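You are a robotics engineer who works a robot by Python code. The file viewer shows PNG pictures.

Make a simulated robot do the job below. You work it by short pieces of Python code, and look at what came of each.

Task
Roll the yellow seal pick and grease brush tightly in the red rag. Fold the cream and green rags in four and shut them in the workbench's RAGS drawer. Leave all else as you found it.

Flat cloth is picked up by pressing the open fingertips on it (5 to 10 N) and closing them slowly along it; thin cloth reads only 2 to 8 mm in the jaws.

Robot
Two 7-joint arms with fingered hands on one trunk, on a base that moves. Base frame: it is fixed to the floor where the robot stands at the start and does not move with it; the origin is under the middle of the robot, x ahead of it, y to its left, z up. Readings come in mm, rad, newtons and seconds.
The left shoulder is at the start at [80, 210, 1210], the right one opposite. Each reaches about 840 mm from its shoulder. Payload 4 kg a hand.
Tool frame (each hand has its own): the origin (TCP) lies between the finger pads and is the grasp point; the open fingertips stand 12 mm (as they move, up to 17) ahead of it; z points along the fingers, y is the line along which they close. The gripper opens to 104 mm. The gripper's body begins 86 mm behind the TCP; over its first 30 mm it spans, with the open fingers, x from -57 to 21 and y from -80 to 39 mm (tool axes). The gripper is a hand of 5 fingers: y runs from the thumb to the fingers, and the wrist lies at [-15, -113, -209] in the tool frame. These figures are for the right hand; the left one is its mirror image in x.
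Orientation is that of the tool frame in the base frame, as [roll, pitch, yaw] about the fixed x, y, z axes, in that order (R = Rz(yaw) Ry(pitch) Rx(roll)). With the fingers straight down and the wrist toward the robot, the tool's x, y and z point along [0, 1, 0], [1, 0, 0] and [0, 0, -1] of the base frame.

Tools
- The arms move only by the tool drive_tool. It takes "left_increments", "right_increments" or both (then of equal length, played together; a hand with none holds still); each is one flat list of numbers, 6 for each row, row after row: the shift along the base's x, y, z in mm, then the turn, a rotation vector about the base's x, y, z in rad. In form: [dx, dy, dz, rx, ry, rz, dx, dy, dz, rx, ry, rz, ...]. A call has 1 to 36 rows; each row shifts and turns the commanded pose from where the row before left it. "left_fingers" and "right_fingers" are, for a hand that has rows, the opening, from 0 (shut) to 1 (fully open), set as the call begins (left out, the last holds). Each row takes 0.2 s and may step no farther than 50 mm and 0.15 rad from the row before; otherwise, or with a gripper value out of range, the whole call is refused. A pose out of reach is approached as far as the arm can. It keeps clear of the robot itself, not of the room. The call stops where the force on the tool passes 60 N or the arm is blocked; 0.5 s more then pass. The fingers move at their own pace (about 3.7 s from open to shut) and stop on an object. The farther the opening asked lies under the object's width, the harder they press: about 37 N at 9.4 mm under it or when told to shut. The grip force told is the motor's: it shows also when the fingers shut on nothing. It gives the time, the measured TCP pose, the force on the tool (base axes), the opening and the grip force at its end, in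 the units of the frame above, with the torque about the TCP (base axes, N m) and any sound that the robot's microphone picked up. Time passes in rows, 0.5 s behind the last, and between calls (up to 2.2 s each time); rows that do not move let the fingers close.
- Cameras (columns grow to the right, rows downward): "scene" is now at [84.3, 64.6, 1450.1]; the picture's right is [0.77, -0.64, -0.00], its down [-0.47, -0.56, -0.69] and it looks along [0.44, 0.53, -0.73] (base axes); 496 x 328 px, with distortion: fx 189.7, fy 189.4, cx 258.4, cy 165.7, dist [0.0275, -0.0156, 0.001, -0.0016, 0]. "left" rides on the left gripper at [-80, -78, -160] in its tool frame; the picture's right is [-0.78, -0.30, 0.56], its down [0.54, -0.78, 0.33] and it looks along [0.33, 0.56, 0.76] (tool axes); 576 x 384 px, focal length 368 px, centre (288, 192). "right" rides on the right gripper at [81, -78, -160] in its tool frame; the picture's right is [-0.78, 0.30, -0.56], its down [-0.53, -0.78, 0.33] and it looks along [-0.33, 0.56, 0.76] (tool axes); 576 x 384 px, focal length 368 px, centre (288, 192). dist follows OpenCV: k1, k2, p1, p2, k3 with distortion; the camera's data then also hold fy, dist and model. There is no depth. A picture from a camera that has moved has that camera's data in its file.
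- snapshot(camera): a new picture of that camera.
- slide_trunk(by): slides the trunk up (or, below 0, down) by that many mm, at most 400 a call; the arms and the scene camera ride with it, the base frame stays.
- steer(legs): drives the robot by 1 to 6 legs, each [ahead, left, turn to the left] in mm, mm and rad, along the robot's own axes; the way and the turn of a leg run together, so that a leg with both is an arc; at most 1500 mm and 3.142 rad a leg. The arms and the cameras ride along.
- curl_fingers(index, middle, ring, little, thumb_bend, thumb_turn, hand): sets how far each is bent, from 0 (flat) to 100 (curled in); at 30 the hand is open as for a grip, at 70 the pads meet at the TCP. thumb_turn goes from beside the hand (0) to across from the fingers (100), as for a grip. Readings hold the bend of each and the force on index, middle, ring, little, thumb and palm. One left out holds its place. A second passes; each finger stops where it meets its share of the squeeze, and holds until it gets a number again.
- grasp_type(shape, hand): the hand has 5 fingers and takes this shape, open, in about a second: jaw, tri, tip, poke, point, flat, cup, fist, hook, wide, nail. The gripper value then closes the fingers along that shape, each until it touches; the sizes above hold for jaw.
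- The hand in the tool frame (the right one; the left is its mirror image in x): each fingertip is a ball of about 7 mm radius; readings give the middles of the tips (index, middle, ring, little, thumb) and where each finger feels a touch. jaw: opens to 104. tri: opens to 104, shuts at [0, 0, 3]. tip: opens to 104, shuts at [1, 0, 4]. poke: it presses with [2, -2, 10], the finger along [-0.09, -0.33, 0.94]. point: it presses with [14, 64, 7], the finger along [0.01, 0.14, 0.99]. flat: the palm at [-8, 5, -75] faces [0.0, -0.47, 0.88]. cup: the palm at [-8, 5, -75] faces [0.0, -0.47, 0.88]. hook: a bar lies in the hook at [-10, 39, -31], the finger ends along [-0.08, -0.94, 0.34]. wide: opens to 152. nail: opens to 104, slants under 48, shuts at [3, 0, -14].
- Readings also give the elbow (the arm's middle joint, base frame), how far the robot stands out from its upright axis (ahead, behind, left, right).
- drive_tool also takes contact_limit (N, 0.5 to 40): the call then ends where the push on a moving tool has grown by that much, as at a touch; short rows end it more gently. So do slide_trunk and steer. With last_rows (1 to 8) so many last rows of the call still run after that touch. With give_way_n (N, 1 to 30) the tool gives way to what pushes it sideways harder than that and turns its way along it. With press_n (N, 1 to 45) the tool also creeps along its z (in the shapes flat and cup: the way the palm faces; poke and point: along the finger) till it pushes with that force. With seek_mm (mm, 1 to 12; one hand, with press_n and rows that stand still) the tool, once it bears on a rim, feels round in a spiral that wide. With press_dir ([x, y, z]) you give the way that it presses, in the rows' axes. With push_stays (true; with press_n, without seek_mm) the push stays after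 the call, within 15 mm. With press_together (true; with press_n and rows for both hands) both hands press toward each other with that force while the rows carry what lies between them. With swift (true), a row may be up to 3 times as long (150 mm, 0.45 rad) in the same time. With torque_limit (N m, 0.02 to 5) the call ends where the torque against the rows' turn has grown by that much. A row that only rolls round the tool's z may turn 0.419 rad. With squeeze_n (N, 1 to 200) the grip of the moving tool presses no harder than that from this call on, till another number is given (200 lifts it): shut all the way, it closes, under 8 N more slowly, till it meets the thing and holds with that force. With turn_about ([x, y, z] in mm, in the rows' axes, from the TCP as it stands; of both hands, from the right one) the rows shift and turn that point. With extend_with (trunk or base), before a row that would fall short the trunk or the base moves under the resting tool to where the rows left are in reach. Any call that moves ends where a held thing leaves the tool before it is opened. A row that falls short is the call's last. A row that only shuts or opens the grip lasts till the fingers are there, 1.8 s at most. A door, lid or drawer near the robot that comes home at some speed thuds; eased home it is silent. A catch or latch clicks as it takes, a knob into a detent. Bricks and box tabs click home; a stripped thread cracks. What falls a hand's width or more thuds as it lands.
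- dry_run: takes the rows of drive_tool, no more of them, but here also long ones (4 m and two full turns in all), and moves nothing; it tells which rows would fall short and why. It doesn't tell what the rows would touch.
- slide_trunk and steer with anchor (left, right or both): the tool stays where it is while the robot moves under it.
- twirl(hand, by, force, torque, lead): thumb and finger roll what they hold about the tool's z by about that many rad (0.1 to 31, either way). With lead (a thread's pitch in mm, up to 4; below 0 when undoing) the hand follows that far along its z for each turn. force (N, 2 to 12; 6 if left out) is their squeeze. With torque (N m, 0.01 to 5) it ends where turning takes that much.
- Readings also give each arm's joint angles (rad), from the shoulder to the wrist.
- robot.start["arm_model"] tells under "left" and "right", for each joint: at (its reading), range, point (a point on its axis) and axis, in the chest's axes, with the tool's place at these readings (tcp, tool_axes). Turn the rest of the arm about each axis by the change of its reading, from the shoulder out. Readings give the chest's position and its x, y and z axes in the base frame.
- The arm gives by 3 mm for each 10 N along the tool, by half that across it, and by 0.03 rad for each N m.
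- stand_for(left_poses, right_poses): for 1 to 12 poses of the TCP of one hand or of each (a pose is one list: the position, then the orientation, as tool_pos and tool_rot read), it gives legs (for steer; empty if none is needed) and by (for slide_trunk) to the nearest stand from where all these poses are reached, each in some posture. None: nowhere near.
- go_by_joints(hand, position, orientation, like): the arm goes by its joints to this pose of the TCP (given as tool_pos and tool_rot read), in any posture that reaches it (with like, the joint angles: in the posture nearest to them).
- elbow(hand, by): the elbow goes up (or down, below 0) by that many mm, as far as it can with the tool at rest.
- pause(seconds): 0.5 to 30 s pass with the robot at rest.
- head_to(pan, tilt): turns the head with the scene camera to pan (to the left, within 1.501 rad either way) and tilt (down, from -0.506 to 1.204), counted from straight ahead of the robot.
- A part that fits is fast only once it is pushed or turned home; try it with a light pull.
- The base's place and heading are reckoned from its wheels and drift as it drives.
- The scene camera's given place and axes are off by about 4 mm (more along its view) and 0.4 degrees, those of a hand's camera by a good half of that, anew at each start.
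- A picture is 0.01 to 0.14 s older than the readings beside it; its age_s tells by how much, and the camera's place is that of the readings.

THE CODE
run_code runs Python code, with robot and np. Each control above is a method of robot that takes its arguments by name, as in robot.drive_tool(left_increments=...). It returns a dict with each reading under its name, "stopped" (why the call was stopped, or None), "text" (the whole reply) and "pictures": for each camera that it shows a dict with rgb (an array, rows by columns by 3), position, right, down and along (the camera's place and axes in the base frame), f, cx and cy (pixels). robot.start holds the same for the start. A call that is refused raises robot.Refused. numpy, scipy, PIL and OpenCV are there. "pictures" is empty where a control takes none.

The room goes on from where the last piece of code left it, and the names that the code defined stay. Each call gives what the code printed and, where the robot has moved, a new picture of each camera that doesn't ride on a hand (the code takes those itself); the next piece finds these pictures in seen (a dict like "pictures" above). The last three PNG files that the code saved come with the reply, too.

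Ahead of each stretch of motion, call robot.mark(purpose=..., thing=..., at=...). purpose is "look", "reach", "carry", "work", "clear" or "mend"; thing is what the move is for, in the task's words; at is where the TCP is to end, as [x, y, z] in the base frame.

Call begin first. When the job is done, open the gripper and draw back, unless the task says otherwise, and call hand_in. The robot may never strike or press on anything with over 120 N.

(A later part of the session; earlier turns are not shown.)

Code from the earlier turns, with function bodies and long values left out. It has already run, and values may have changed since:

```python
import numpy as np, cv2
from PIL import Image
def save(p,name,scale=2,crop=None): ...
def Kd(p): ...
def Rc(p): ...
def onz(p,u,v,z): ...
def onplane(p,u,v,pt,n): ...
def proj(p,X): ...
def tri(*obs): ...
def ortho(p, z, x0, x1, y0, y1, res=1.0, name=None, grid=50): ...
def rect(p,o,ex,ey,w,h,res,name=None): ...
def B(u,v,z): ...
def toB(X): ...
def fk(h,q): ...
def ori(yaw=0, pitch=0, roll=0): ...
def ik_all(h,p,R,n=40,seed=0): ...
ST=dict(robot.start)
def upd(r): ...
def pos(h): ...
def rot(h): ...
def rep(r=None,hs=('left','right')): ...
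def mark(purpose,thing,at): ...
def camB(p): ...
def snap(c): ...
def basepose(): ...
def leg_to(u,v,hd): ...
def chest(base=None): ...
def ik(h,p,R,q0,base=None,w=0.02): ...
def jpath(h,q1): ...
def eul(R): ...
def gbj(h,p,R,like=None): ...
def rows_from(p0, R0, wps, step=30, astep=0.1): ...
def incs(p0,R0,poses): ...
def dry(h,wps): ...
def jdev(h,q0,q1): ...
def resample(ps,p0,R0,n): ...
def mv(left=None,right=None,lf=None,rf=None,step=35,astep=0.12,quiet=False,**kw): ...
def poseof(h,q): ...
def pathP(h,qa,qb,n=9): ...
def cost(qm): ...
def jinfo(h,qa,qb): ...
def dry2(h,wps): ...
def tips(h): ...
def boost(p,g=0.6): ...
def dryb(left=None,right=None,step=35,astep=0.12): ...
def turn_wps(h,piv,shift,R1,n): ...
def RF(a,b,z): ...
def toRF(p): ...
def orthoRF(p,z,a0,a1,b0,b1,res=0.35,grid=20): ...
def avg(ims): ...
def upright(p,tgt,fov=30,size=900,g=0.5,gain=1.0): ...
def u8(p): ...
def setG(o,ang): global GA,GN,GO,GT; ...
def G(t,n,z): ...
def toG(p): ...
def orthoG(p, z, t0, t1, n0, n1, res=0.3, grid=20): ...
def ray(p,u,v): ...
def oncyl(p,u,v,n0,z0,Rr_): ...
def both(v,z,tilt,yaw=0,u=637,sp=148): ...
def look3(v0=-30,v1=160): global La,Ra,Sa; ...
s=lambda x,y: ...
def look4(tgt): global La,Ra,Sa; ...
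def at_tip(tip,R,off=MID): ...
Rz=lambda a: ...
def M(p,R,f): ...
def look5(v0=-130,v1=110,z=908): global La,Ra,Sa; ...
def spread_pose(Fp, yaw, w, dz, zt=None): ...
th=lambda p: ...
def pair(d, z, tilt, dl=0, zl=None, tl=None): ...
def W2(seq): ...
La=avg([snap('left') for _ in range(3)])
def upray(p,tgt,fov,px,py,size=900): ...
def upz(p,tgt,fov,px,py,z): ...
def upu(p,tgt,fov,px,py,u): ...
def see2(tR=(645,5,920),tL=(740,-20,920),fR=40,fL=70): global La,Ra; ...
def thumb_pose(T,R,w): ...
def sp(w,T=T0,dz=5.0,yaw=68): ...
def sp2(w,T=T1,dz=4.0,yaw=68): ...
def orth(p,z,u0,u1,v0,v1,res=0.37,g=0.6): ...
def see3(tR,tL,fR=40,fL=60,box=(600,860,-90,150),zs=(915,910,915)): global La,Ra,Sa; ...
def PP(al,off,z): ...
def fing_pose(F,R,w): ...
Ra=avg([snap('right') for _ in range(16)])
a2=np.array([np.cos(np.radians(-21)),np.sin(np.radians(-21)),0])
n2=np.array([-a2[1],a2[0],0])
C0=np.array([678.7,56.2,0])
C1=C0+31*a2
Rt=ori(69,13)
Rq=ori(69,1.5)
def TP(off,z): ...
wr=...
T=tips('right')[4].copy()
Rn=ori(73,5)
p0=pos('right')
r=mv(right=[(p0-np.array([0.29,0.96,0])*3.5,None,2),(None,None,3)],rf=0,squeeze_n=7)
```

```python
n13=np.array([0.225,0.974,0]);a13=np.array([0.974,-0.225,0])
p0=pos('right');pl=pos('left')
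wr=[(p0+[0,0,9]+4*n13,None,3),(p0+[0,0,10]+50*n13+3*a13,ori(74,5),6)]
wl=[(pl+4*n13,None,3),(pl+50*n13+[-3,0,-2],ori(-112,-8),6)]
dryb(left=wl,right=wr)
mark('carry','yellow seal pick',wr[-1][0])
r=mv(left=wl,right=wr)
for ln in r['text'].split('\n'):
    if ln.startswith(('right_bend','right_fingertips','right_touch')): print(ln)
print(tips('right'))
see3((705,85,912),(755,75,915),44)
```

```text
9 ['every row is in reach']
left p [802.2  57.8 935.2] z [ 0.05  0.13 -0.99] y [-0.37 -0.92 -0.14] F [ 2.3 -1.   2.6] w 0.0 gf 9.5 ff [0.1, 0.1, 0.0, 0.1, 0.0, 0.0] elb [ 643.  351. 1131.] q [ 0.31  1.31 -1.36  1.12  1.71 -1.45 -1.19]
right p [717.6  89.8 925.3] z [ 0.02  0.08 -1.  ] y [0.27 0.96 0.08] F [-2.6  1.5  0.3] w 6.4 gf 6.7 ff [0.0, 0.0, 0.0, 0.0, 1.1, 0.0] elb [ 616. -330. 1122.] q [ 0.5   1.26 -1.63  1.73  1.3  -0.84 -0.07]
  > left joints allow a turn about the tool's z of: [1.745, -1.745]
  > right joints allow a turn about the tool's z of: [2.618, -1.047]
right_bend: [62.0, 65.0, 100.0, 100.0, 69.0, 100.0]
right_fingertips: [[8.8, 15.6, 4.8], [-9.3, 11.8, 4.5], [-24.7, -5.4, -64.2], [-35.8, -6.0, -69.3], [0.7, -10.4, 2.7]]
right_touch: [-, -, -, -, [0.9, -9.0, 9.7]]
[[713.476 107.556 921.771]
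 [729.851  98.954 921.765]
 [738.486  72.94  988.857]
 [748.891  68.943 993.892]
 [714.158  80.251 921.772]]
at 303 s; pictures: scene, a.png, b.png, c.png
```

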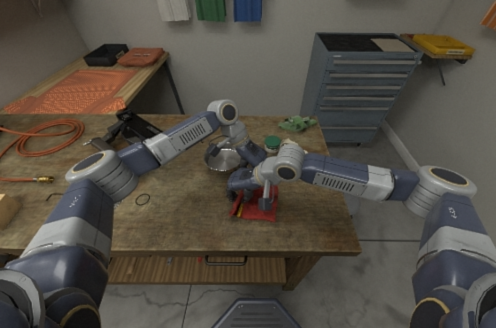

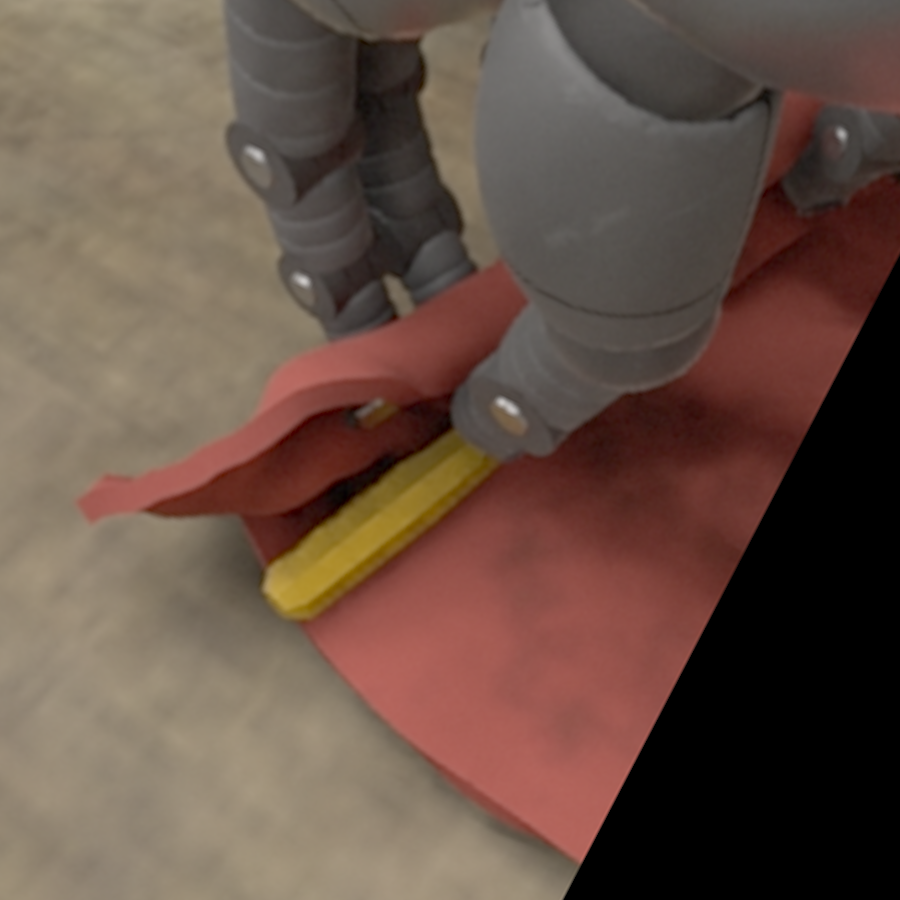

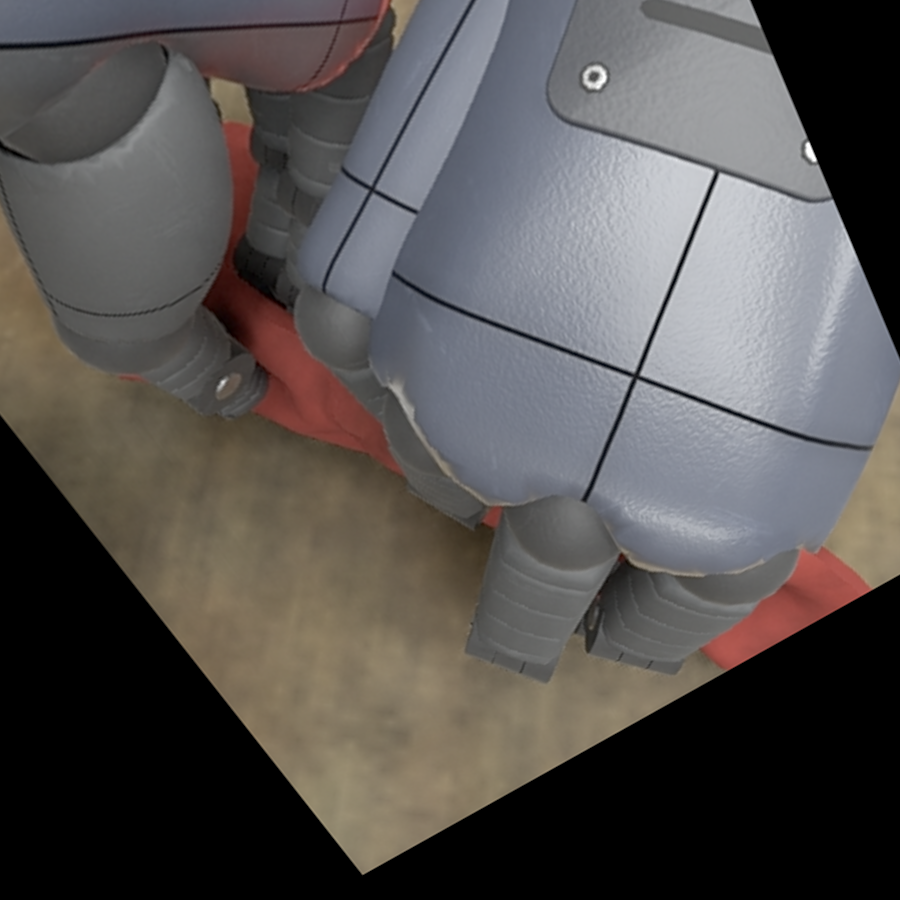

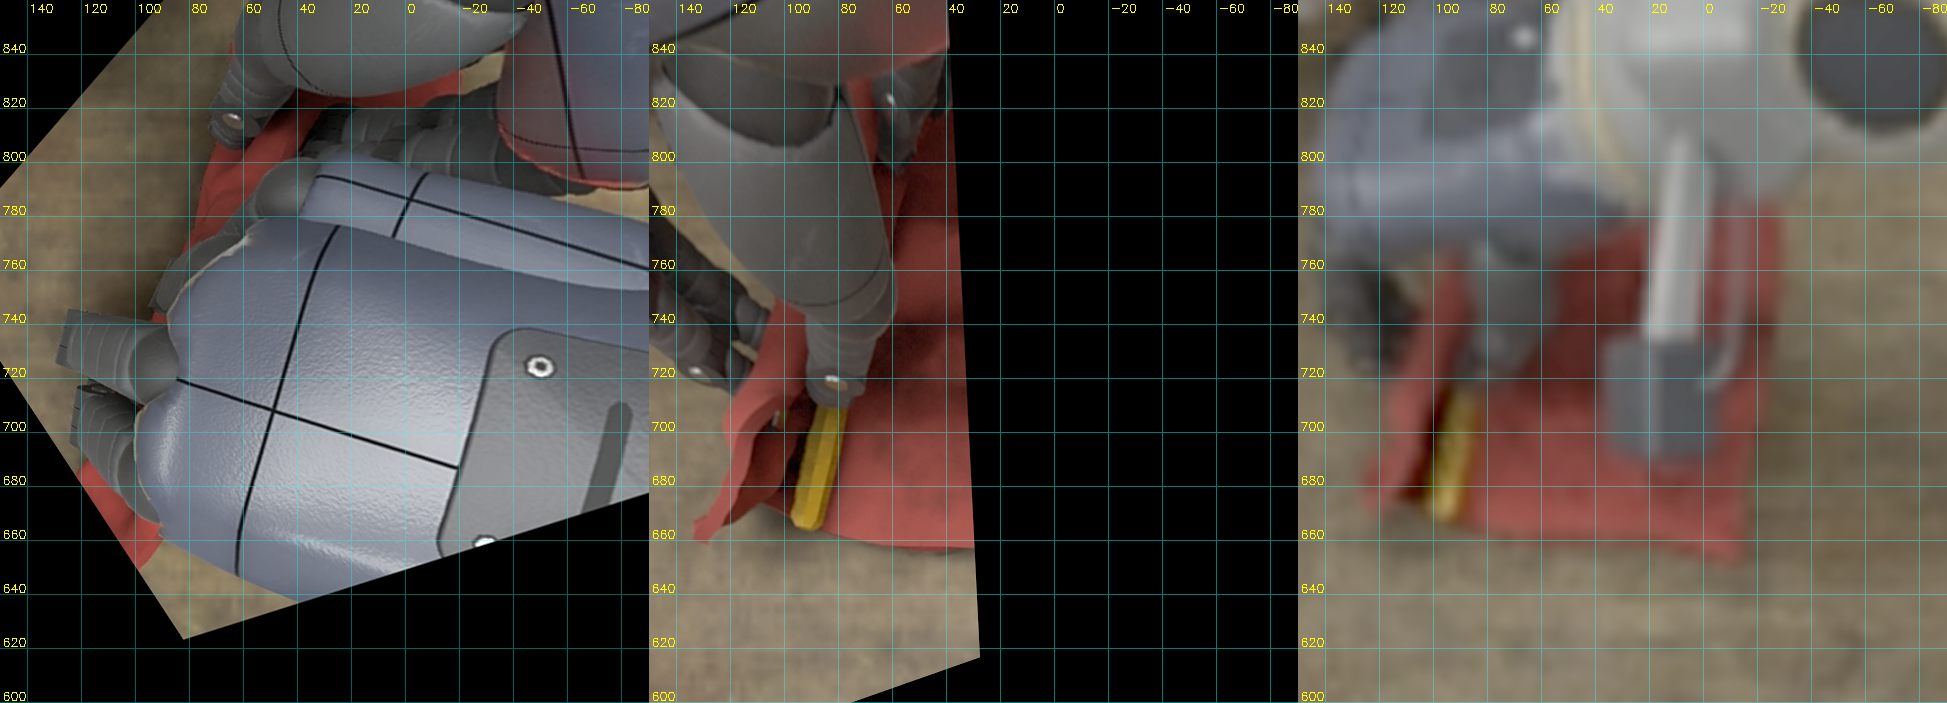

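```python
def thumb_at(T,R,h='right'): return np.array(T,float)-R@np.array(ST[h+'_fingertips'][4])
Ra_,Rb_,Rc_=ori(74,20),ori(74,38),ori(74,44)
wr=[(thumb_at((714,79,925),ori(74,10)),ori(74,10),2),(thumb_at((712,70,924),ori(74,30)),ori(74,30),3),(thumb_at((711,65,919),Rc_),Rc_,3),(thumb_at((711,64,914.5),Rc_),Rc_,3),(None,None,1)]
wl=[((802,58,940),ori(-111,-10),2),((802,58,942),ori(-109,-26),3),((802,57,938),ori(-107,-45),3),((800,52,929),ori(-107,-46),2),((798,46,924),ori(-107,-46),2)]
for w in wr: print(w[0])
dryb(left=wl,right=wr)
```

```text
[717.367  88.202 929.465]
[714.783  77.167 931.538]
[713.218  70.195 928.167]
[713.218  69.195 923.667]
None
12 ['every row is in reach']
at 303 s; pictures: scene
```

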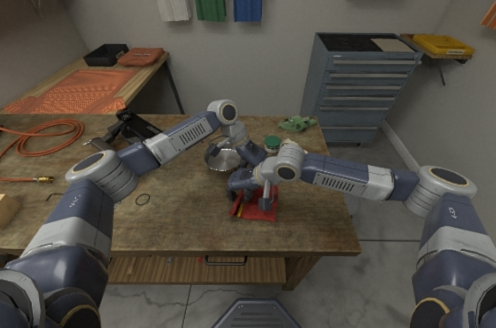

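```python
Rc_=ori(74,43)
wr[2]=(thumb_at((711,65,920),Rc_),Rc_,3); wr[3]=(thumb_at((711,64,915.5),Rc_),Rc_,3)
mark('work','red rag',wr[3][0])
r=mv(left=wl,right=wr)
for ln in r['text'].split('\n'):
    if ln.startswith(('right_bend','right_fingertips','right_touch')): print(ln)
print(tips('right'));print(tips('left'))
see3((695,80,912),(760,65,915),44)
```

```text
left p [798.6  46.2 924.3] z [ 0.21  0.69 -0.69] y [-0.2  -0.66 -0.72] F [ 5.5 -0.   2.7] w 0.0 gf 9.8 ff [0.1, 0.1, 0.0, 0.0, 0.0, 0.0] elb [ 673.  250. 1185.] q [-0.05  1.48 -1.65  1.05  1.42 -1.57 -0.76]
right p [713.8  68.7 924.2] z [ 0.19  0.65 -0.73] y [0.2  0.7  0.68] F [-3.6  0.3 -0.4] w 6.0 gf 7.4 ff [0.0, 0.0, 0.1, 0.1, 0.0, 0.0] elb [ 438. -349.  975.] q [ 1.11  0.65 -1.73  1.73  1.87 -0.64 -1.28]
  > left joints allow a turn about the tool's z of: [0.873, -1.571]
  > right joints allow a turn about the tool's z of: [0.349, -1.222]
right_bend: [66.0, 67.0, 100.0, 100.0, 73.0, 100.0]
right_fingertips: [[7.3, 13.1, 4.1], [-9.1, 9.7, 4.1], [-25.6, -3.6, -64.7], [-37.2, -5.6, -69.9], [1.2, -5.0, 1.7]]
[[710.181  82.578 930.108]
 [725.27   75.667 927.854]
 [725.365  16.706 969.161]
 [735.127   8.698 971.646]
 [711.988  66.588 919.542]]
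[[790.178  49.929 917.689]
 [806.719  46.568 918.886]
 [809.613  -3.322 971.934]
 [820.22   -9.365 976.178]
 [801.593  58.481 931.166]]
at 306 s; pictures: scene, a.png, b.png, c.png
```

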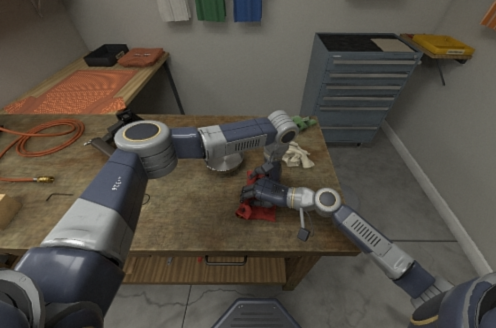

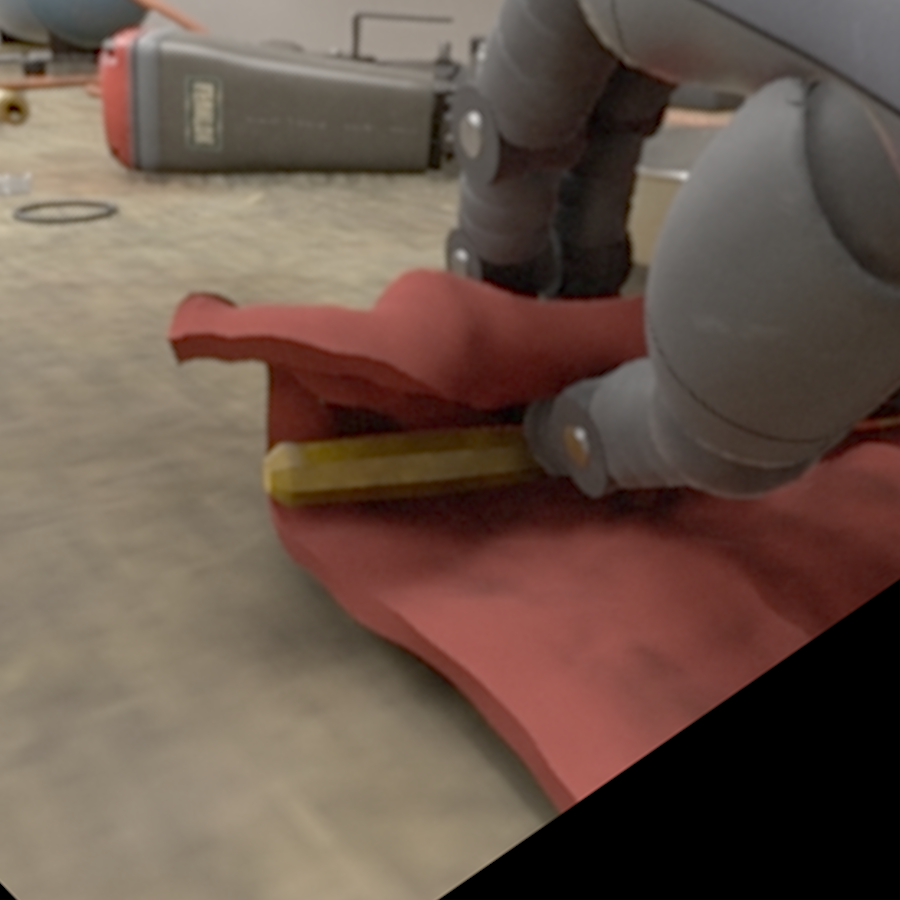

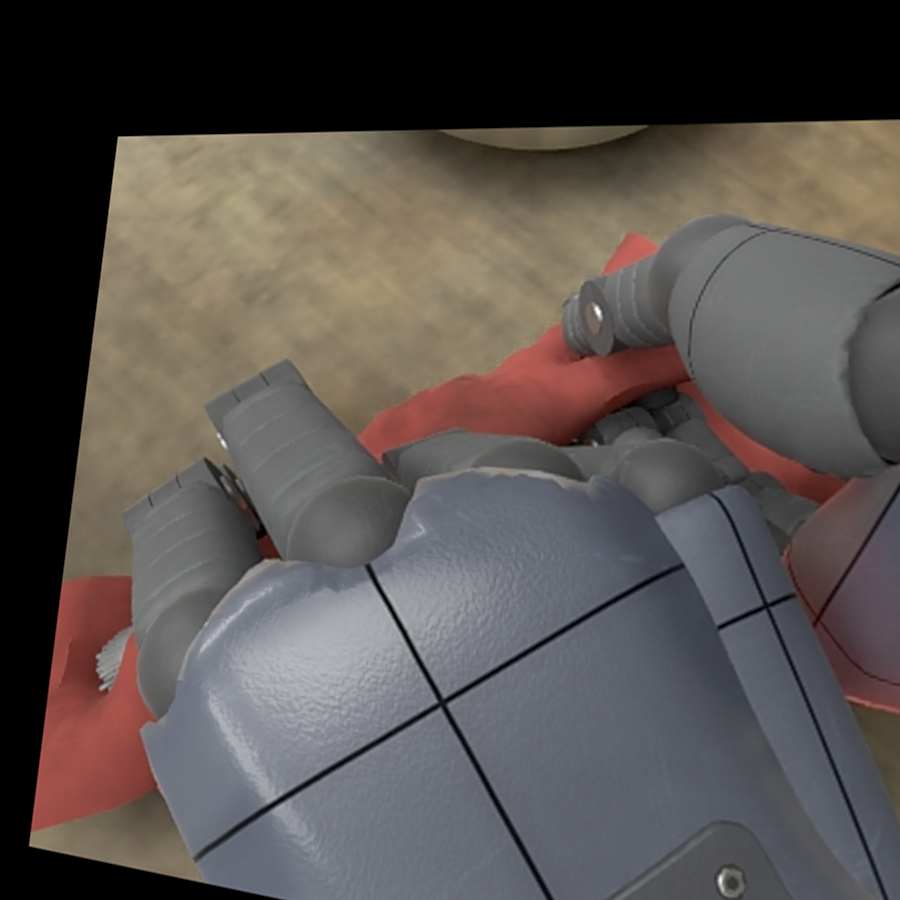

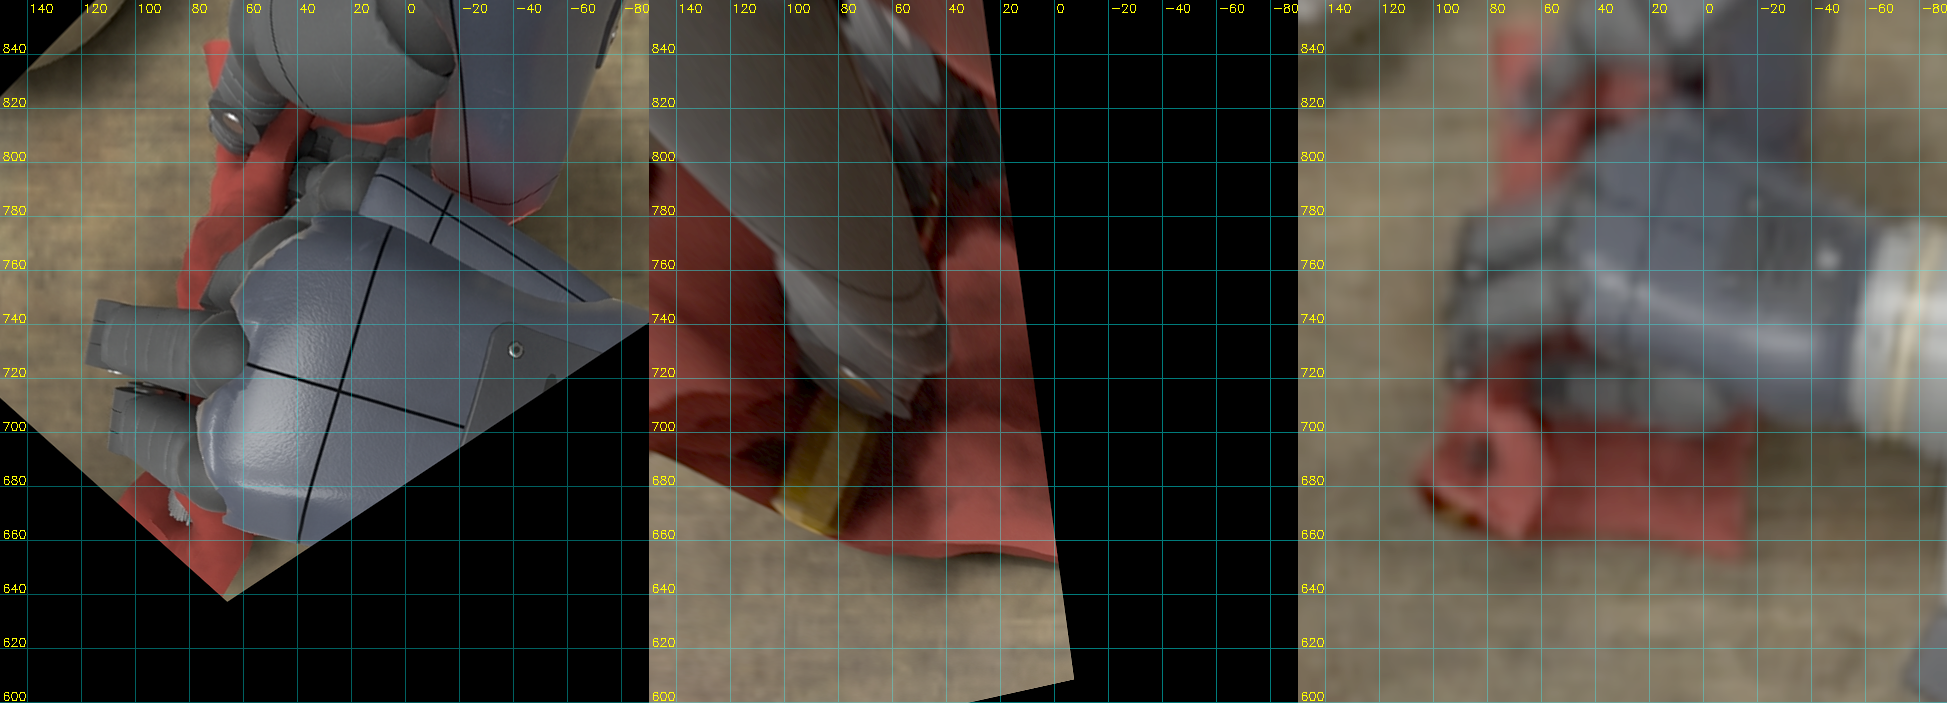

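```python
Rd=ori(73,28)
wr=[(thumb_at((710,59,918.5),ori(73,36)),ori(73,36),2),(thumb_at((708,53,914.8),Rd),Rd,3),(None,None,1)]
pl=pos('left')
wl=[(pl+[-1,-4,0],ori(-107,-42),5),(None,None,1)]
dryb(left=wl,right=wr)
r=mv(left=wl,right=wr)
for ln in r['text'].split('\n'):
    if ln.startswith(('right_bend','right_fingertips','right_touch')): print(ln)
print(tips('right'));print(tips('left'))
see3((695,70,912),(760,65,915),44)
```

```text
6 ['every row is in reach']
left p [796.3  41.2 923.8] z [ 0.19  0.64 -0.74] y [-0.22 -0.71 -0.67] F [ 4.1 -0.5 -0.6] w 0.0 gf 10.3 ff [0.0, 0.0, 0.0, 0.0, 0.0, 0.0] elb [ 672.  259. 1181.] q [-0.02  1.47 -1.61  1.07  1.44 -1.54 -0.77]
right p [710.1  56.9 921.4] z [ 0.14  0.46 -0.88] y [0.26 0.84 0.48] F [-1.2  1.5  5.3] w 6.4 gf 7.1 ff [0.0, 0.1, 0.0, 0.0, 0.1, 0.0] elb [ 504. -393. 1049.] q [ 0.96  0.98 -1.79  1.84  1.57 -0.5  -0.7 ]
  > left joints allow a turn about the tool's z of: [0.873, -1.396]
  > right joints allow a turn about the tool's z of: [0.0, -1.047]
right_bend: [66.0, 66.0, 100.0, 100.0, 72.0, 100.0]
right_fingertips: [[7.3, 13.1, 4.1], [-8.9, 10.8, 3.2], [-25.6, -3.6, -64.7], [-37.2, -5.6, -69.9], [1.2, -5.0, 1.7]]
[[707.135  71.895 924.099]
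 [721.886  64.766 923.738]
 [724.637  16.632 976.391]
 [734.474   9.143 979.962]
 [707.907  53.822 917.516]]
[[787.759  44.476 917.119]
 [804.323  41.194 918.217]
 [808.284  -5.02  974.432]
 [818.977 -10.77  978.866]
 [799.427  53.908 929.766]]
at 307 s; pictures: scene, a.png, b.png, c.png
```

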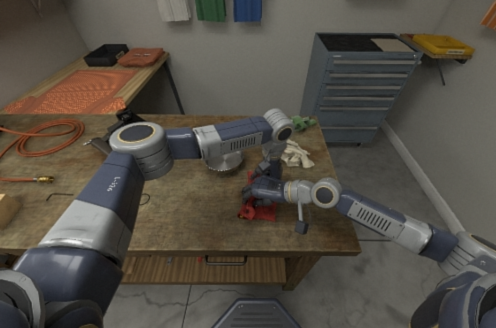

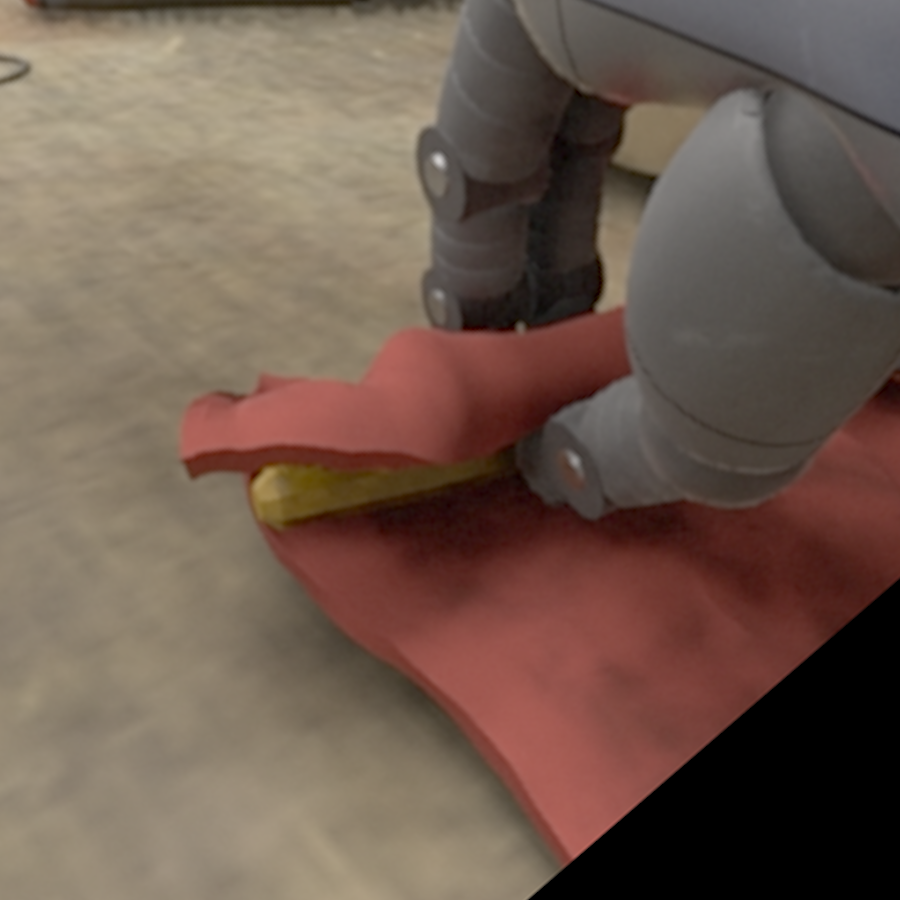

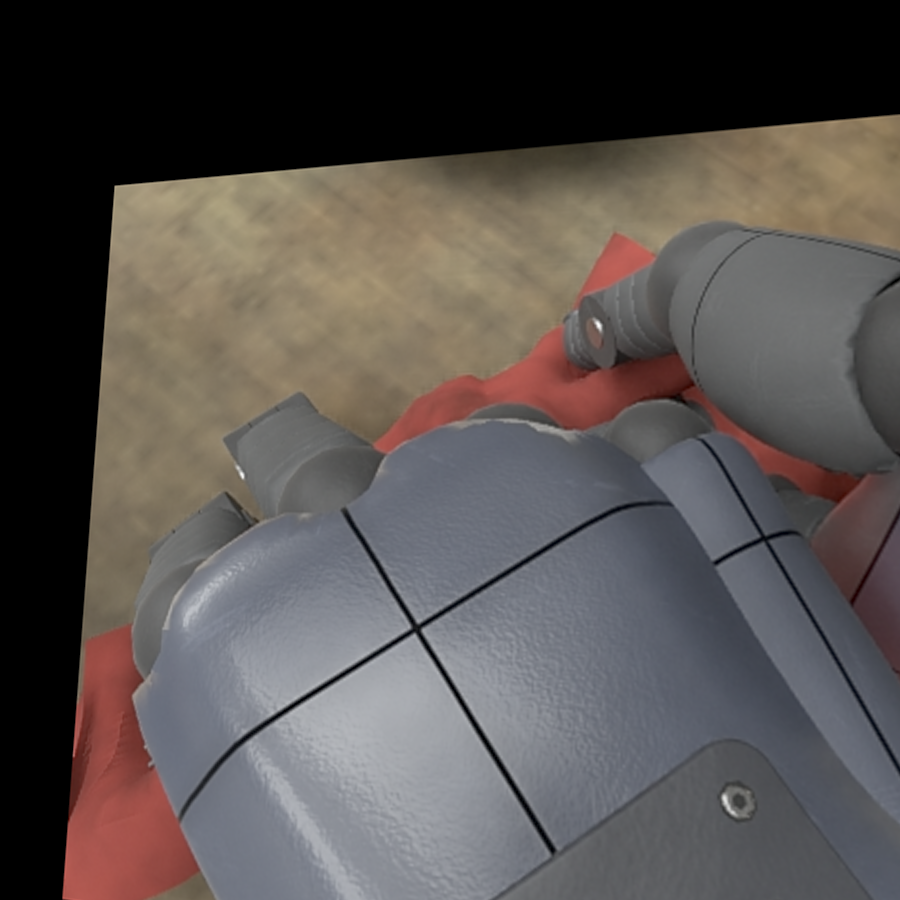

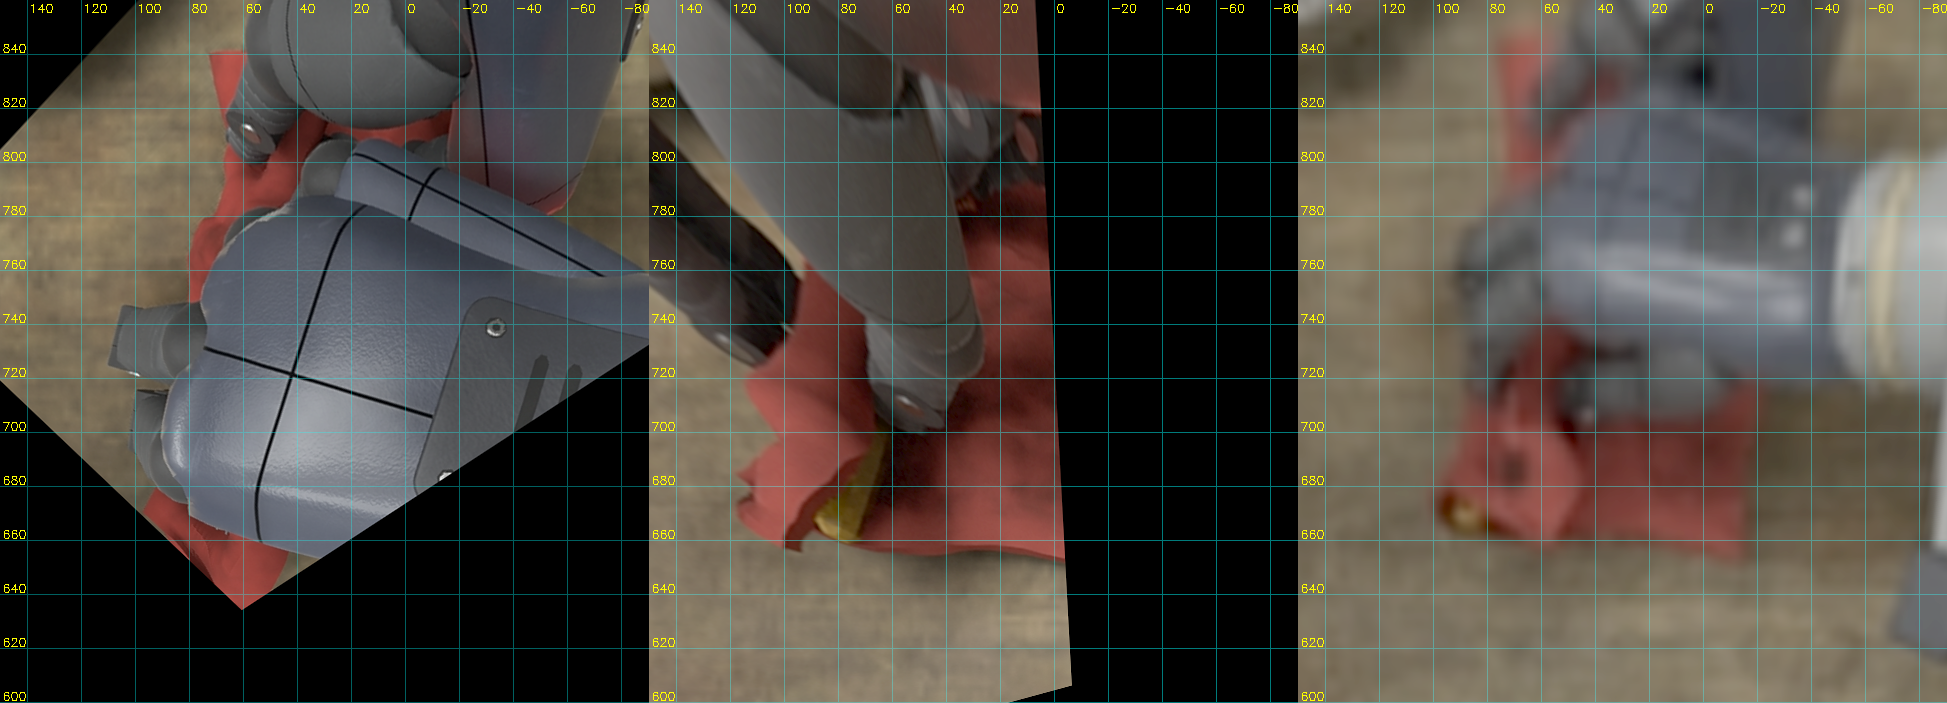

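```python
Sa=avg([snap('scene') for _ in range(24)])
Image.fromarray(upright(Sa,(685,65,915),12,900,0.6,1.1)).save('b.png')
print(Ra['position'],Sa['position'],La['position'])
for nme,(px,py) in dict(corner=(187,472),e1=(300,458),e2=(420,462),e3=(490,452),bump=(415,330),top=(550,325),hem=(265,378),butt=(272,497)).items():
    print(nme,[np.round(upz(Ra,(695,70,912),44,px,py,z)[:2]) for z in (909,915,920,925,930,935,940)])
save(La,'c.png',2)
```

```text
[ 590.483  -57.657 1024.5  ] [ 406.315   33.673 1449.2  ] [ 704.964   17.775 1095.3  ]
corner [array([657.,  98.]), array([653.,  90.]), array([651.,  83.]), array([648.,  76.]), array([645.,  69.]), array([642.,  63.]), array([639.,  56.])]
e1 [array([675.,  89.]), array([671.,  81.]), array([667.,  75.]), array([663.,  68.]), array([660.,  62.]), array([656.,  56.]), array([652.,  49.])]
e2 [array([691.,  74.]), array([686.,  67.]), array([682.,  61.]), array([677.,  55.]), array([673.,  50.]), array([668.,  44.]), array([664.,  38.])]
e3 [array([703.,  68.]), array([697.,  62.]), array([692.,  56.]), array([687.,  51.]), array([683.,  45.]), array([678.,  40.]), array([673.,  34.])]
bump [array([721., 114.]), array([715., 105.]), array([709.,  98.]), array([703.,  90.]), array([698.,  83.]), array([692.,  75.]), array([686.,  68.])]
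top [array([746.,  97.]), array([738.,  89.]), array([731.,  82.]), array([724.,  76.]), array([718.,  69.]), array([711.,  62.]), array([704.,  56.])]
hem [array([685., 117.]), array([680., 108.]), array([676., 101.]), array([672.,  93.]), array([668.,  85.]), array([664.,  78.]), array([660.,  70.])]
butt [array([665.,  82.]), array([661.,  74.]), array([658.,  68.]), array([654.,  62.]), array([651.,  56.]), array([648.,  50.]), array([645.,  44.])]
Traceback (most recent call last):
  File "code162", line 6, in <module>
    save(La,'c.png',2)
    ~~~~^^^^^^^^^^^^^^
  File "code1", line 13, in save
    Image.fromarray(im).save(name)
    ~~~~~~~~~~~~~~~^^^^
TypeError: Cannot handle this data type: (1, 1, 3), <f8
at 307 s; pictures: b.png
```

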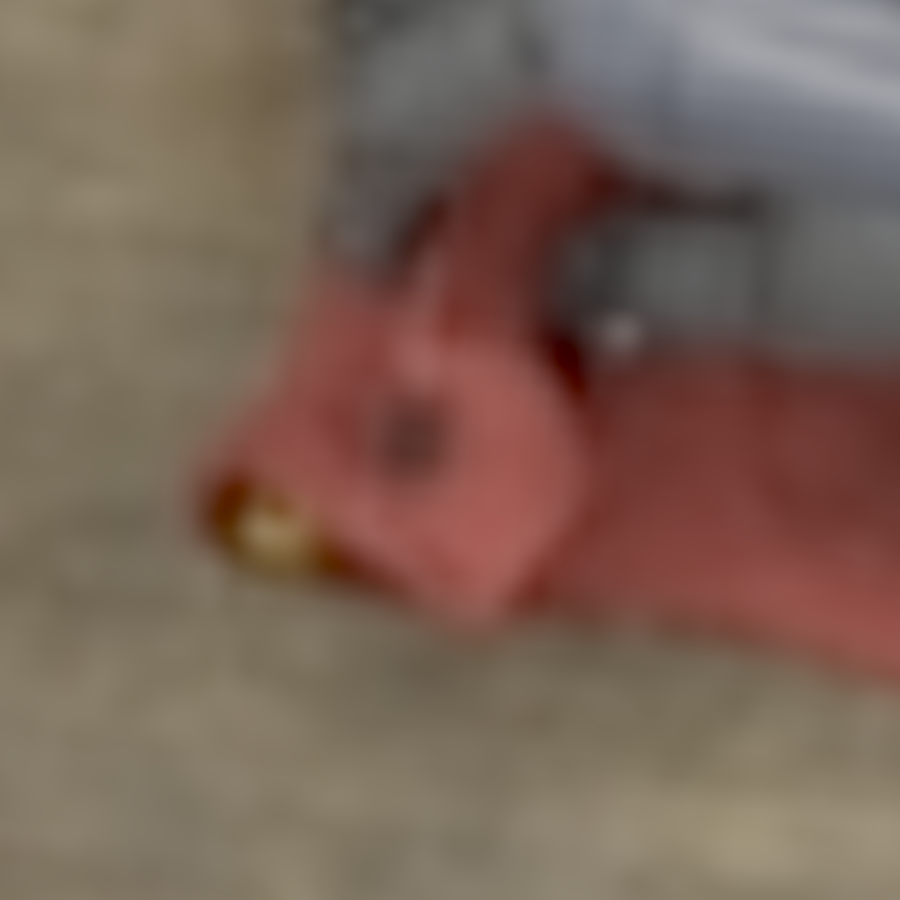

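```python
p0=pos('right')
R1=ori(74,18)
wr=[(p0+[0,1,4],ori(73,22),2),(p0+[0,3,14],ori(73,16),2),(p0+[-3,5,32],ori(74,12),2),((679,66,955),ori(75,12),3)]
dry('right',wr)
mark('reach','red rag',(679,66,955))
r=mv(right=wr,rf=26/104)
print(tips('right'))
see3((685,65,915),(750,60,915),44)
```

```text
9 every row is in reach
right fingertips at the last pose, as now bent (base frame): [[593.0, 332.0, 951.0], [611.0, 332.0, 951.0], [630.0, 307.0, 1015.0], [642.0, 305.0, 1020.0], [603.0, 314.0, 949.0]]
right p [679.5  64.4 952.4] z [ 0.05  0.19 -0.98] y [0.26 0.95 0.2 ] F [0.7 0.1 0.4] w 28.0 gf 0.0 ff [0.1, 0.1, 0.1, 0.0, 0.0, 0.0] elb [ 581. -378. 1129.] q [ 0.71  1.28 -1.69  1.96  1.3  -0.74 -0.05]
  > right joints allow a turn about the tool's z of: [2.618, -0.698]
[[ 676.259   86.641  952.131]
 [ 693.224   83.11   952.676]
 [ 699.101   40.898 1006.457]
 [ 709.744   35.093 1011.932]
 [ 674.537   45.745  945.277]]
at 309 s; pictures: scene, a.png, b.png, c.png
```

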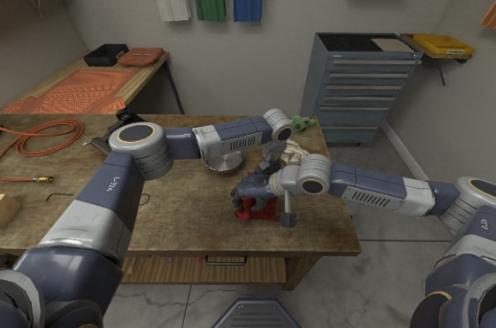

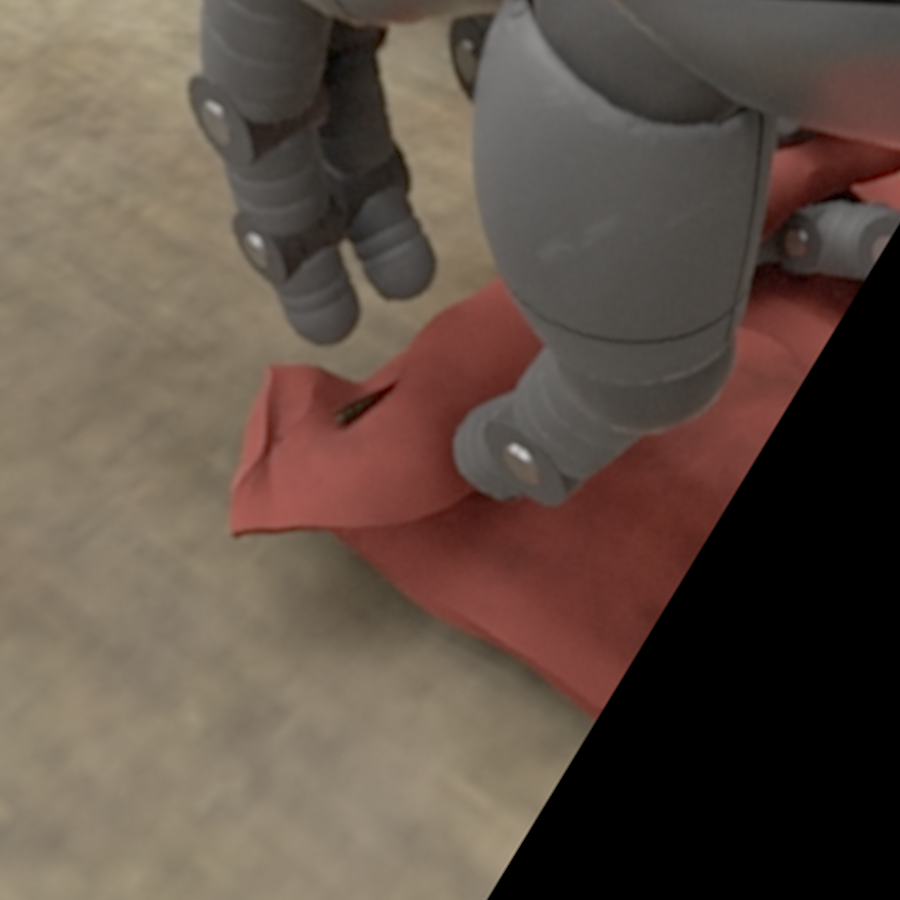

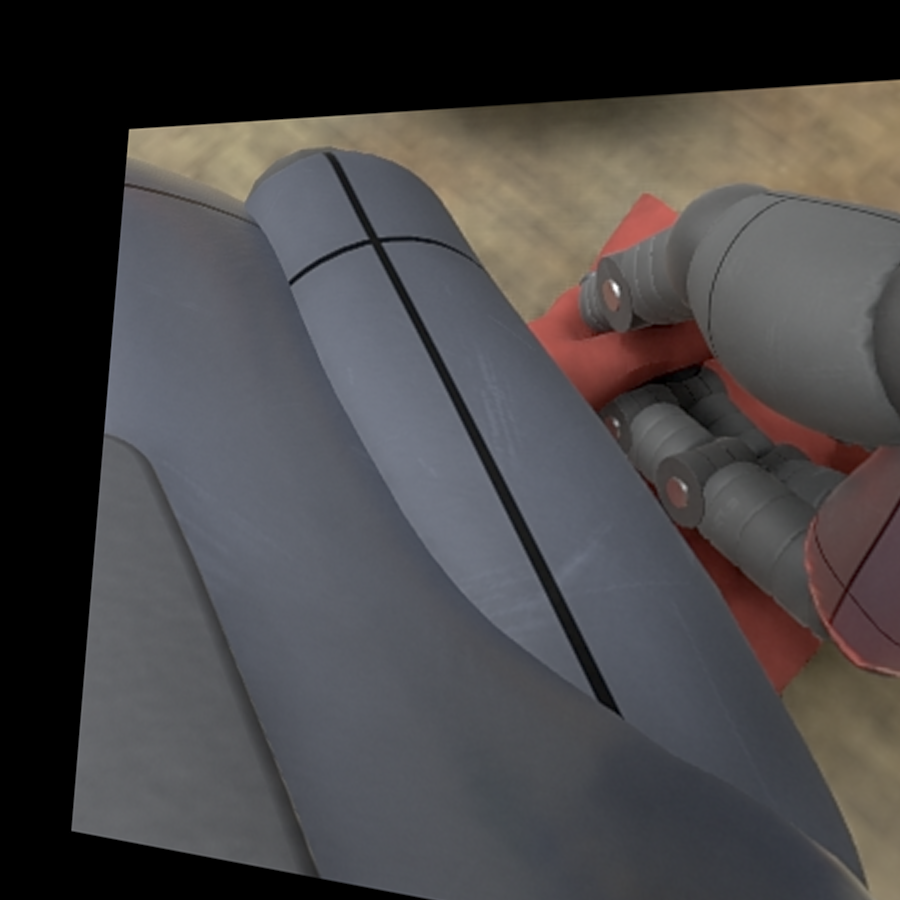

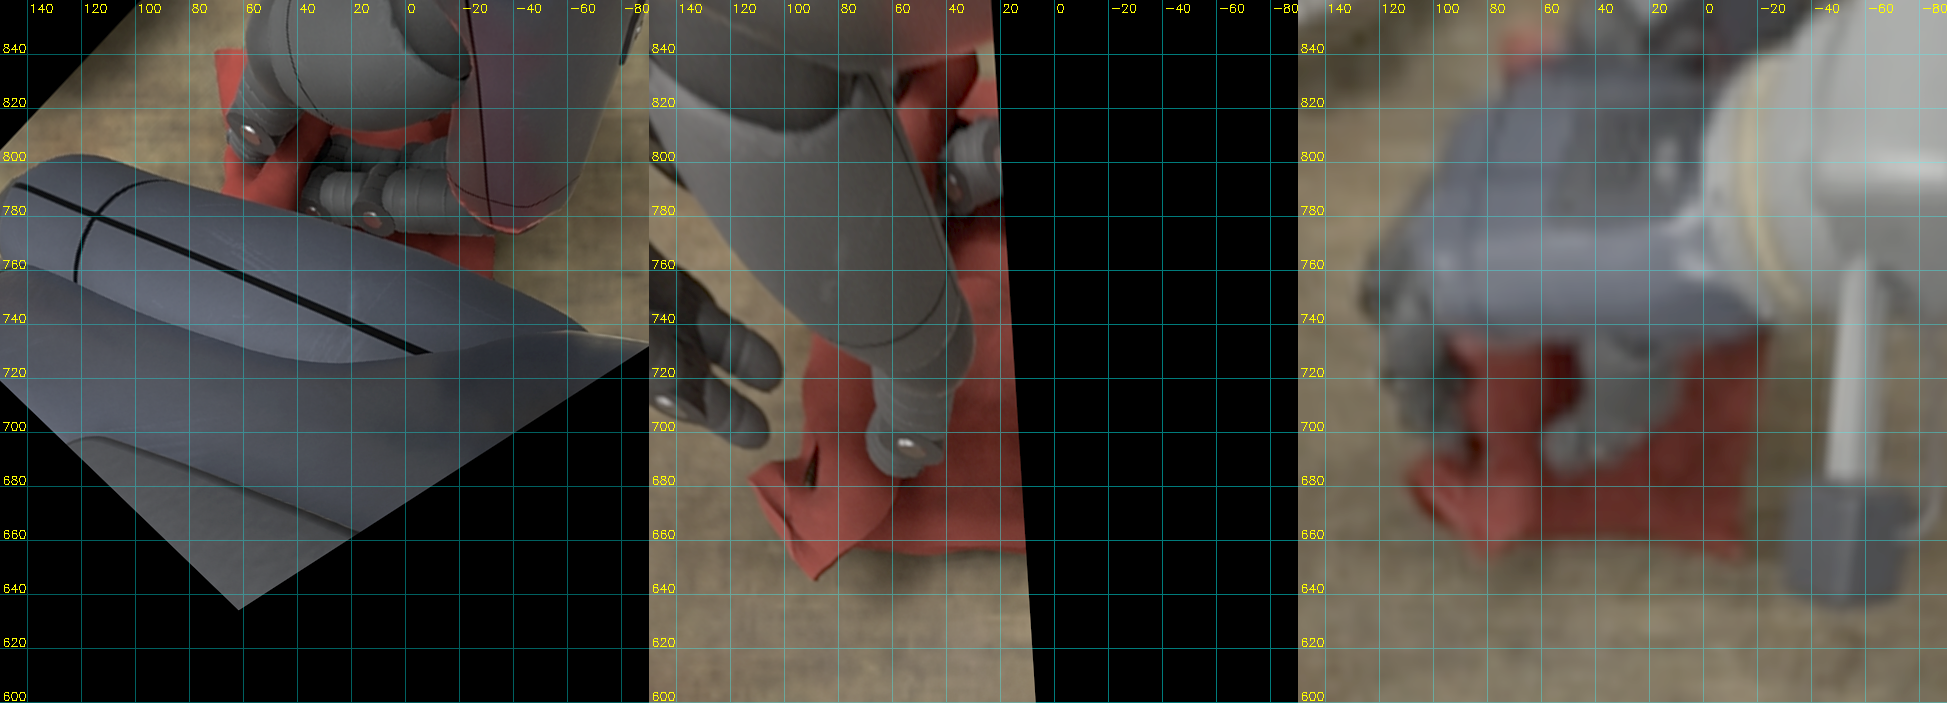

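```python
n75=np.array([0.26,0.966,0])
def Q(x,z): return np.array([680,75,z])+x*n75
R4_=ori(75,4);R15=ori(75,15)
wr=[(thumb_pose(Q(-15,936),ori(75,8),27),ori(75,8),2),(thumb_pose(Q(-13.5,921.5),R4_,27),R4_,4)]
dry('right',wr)
r=mv(right=wr)
print(tips('right'))
see3((680,70,915),(750,60,915),36)
```

```text
6 every row is in reach
right fingertips at the last pose, as now bent (base frame): [[587.0, 356.0, 924.0], [604.0, 360.0, 924.0], [625.0, 330.0, 982.0], [637.0, 330.0, 988.0], [601.0, 317.0, 922.0]]
right p [682.   83.  926.6] z [ 0.02  0.07 -1.  ] y [0.26 0.96 0.07] F [1.1 1.4 1.3] w 28.0 gf 0.1 ff [0.0, 0.0, 0.1, 0.0, 0.1, 0.0] elb [ 612. -341. 1133.] q [ 0.54  1.3  -1.7   1.87  1.23 -0.82  0.05]
  > right joints allow a turn about the tool's z of: [2.443, -0.524]
[[678.695 105.103 923.797]
 [695.683 101.659 924.177]
 [703.549  66.142 982.362]
 [714.394  61.028 988.121]
 [676.901  63.682 921.916]]
at 311 s; pictures: scene, a.png, b.png, c.png
```

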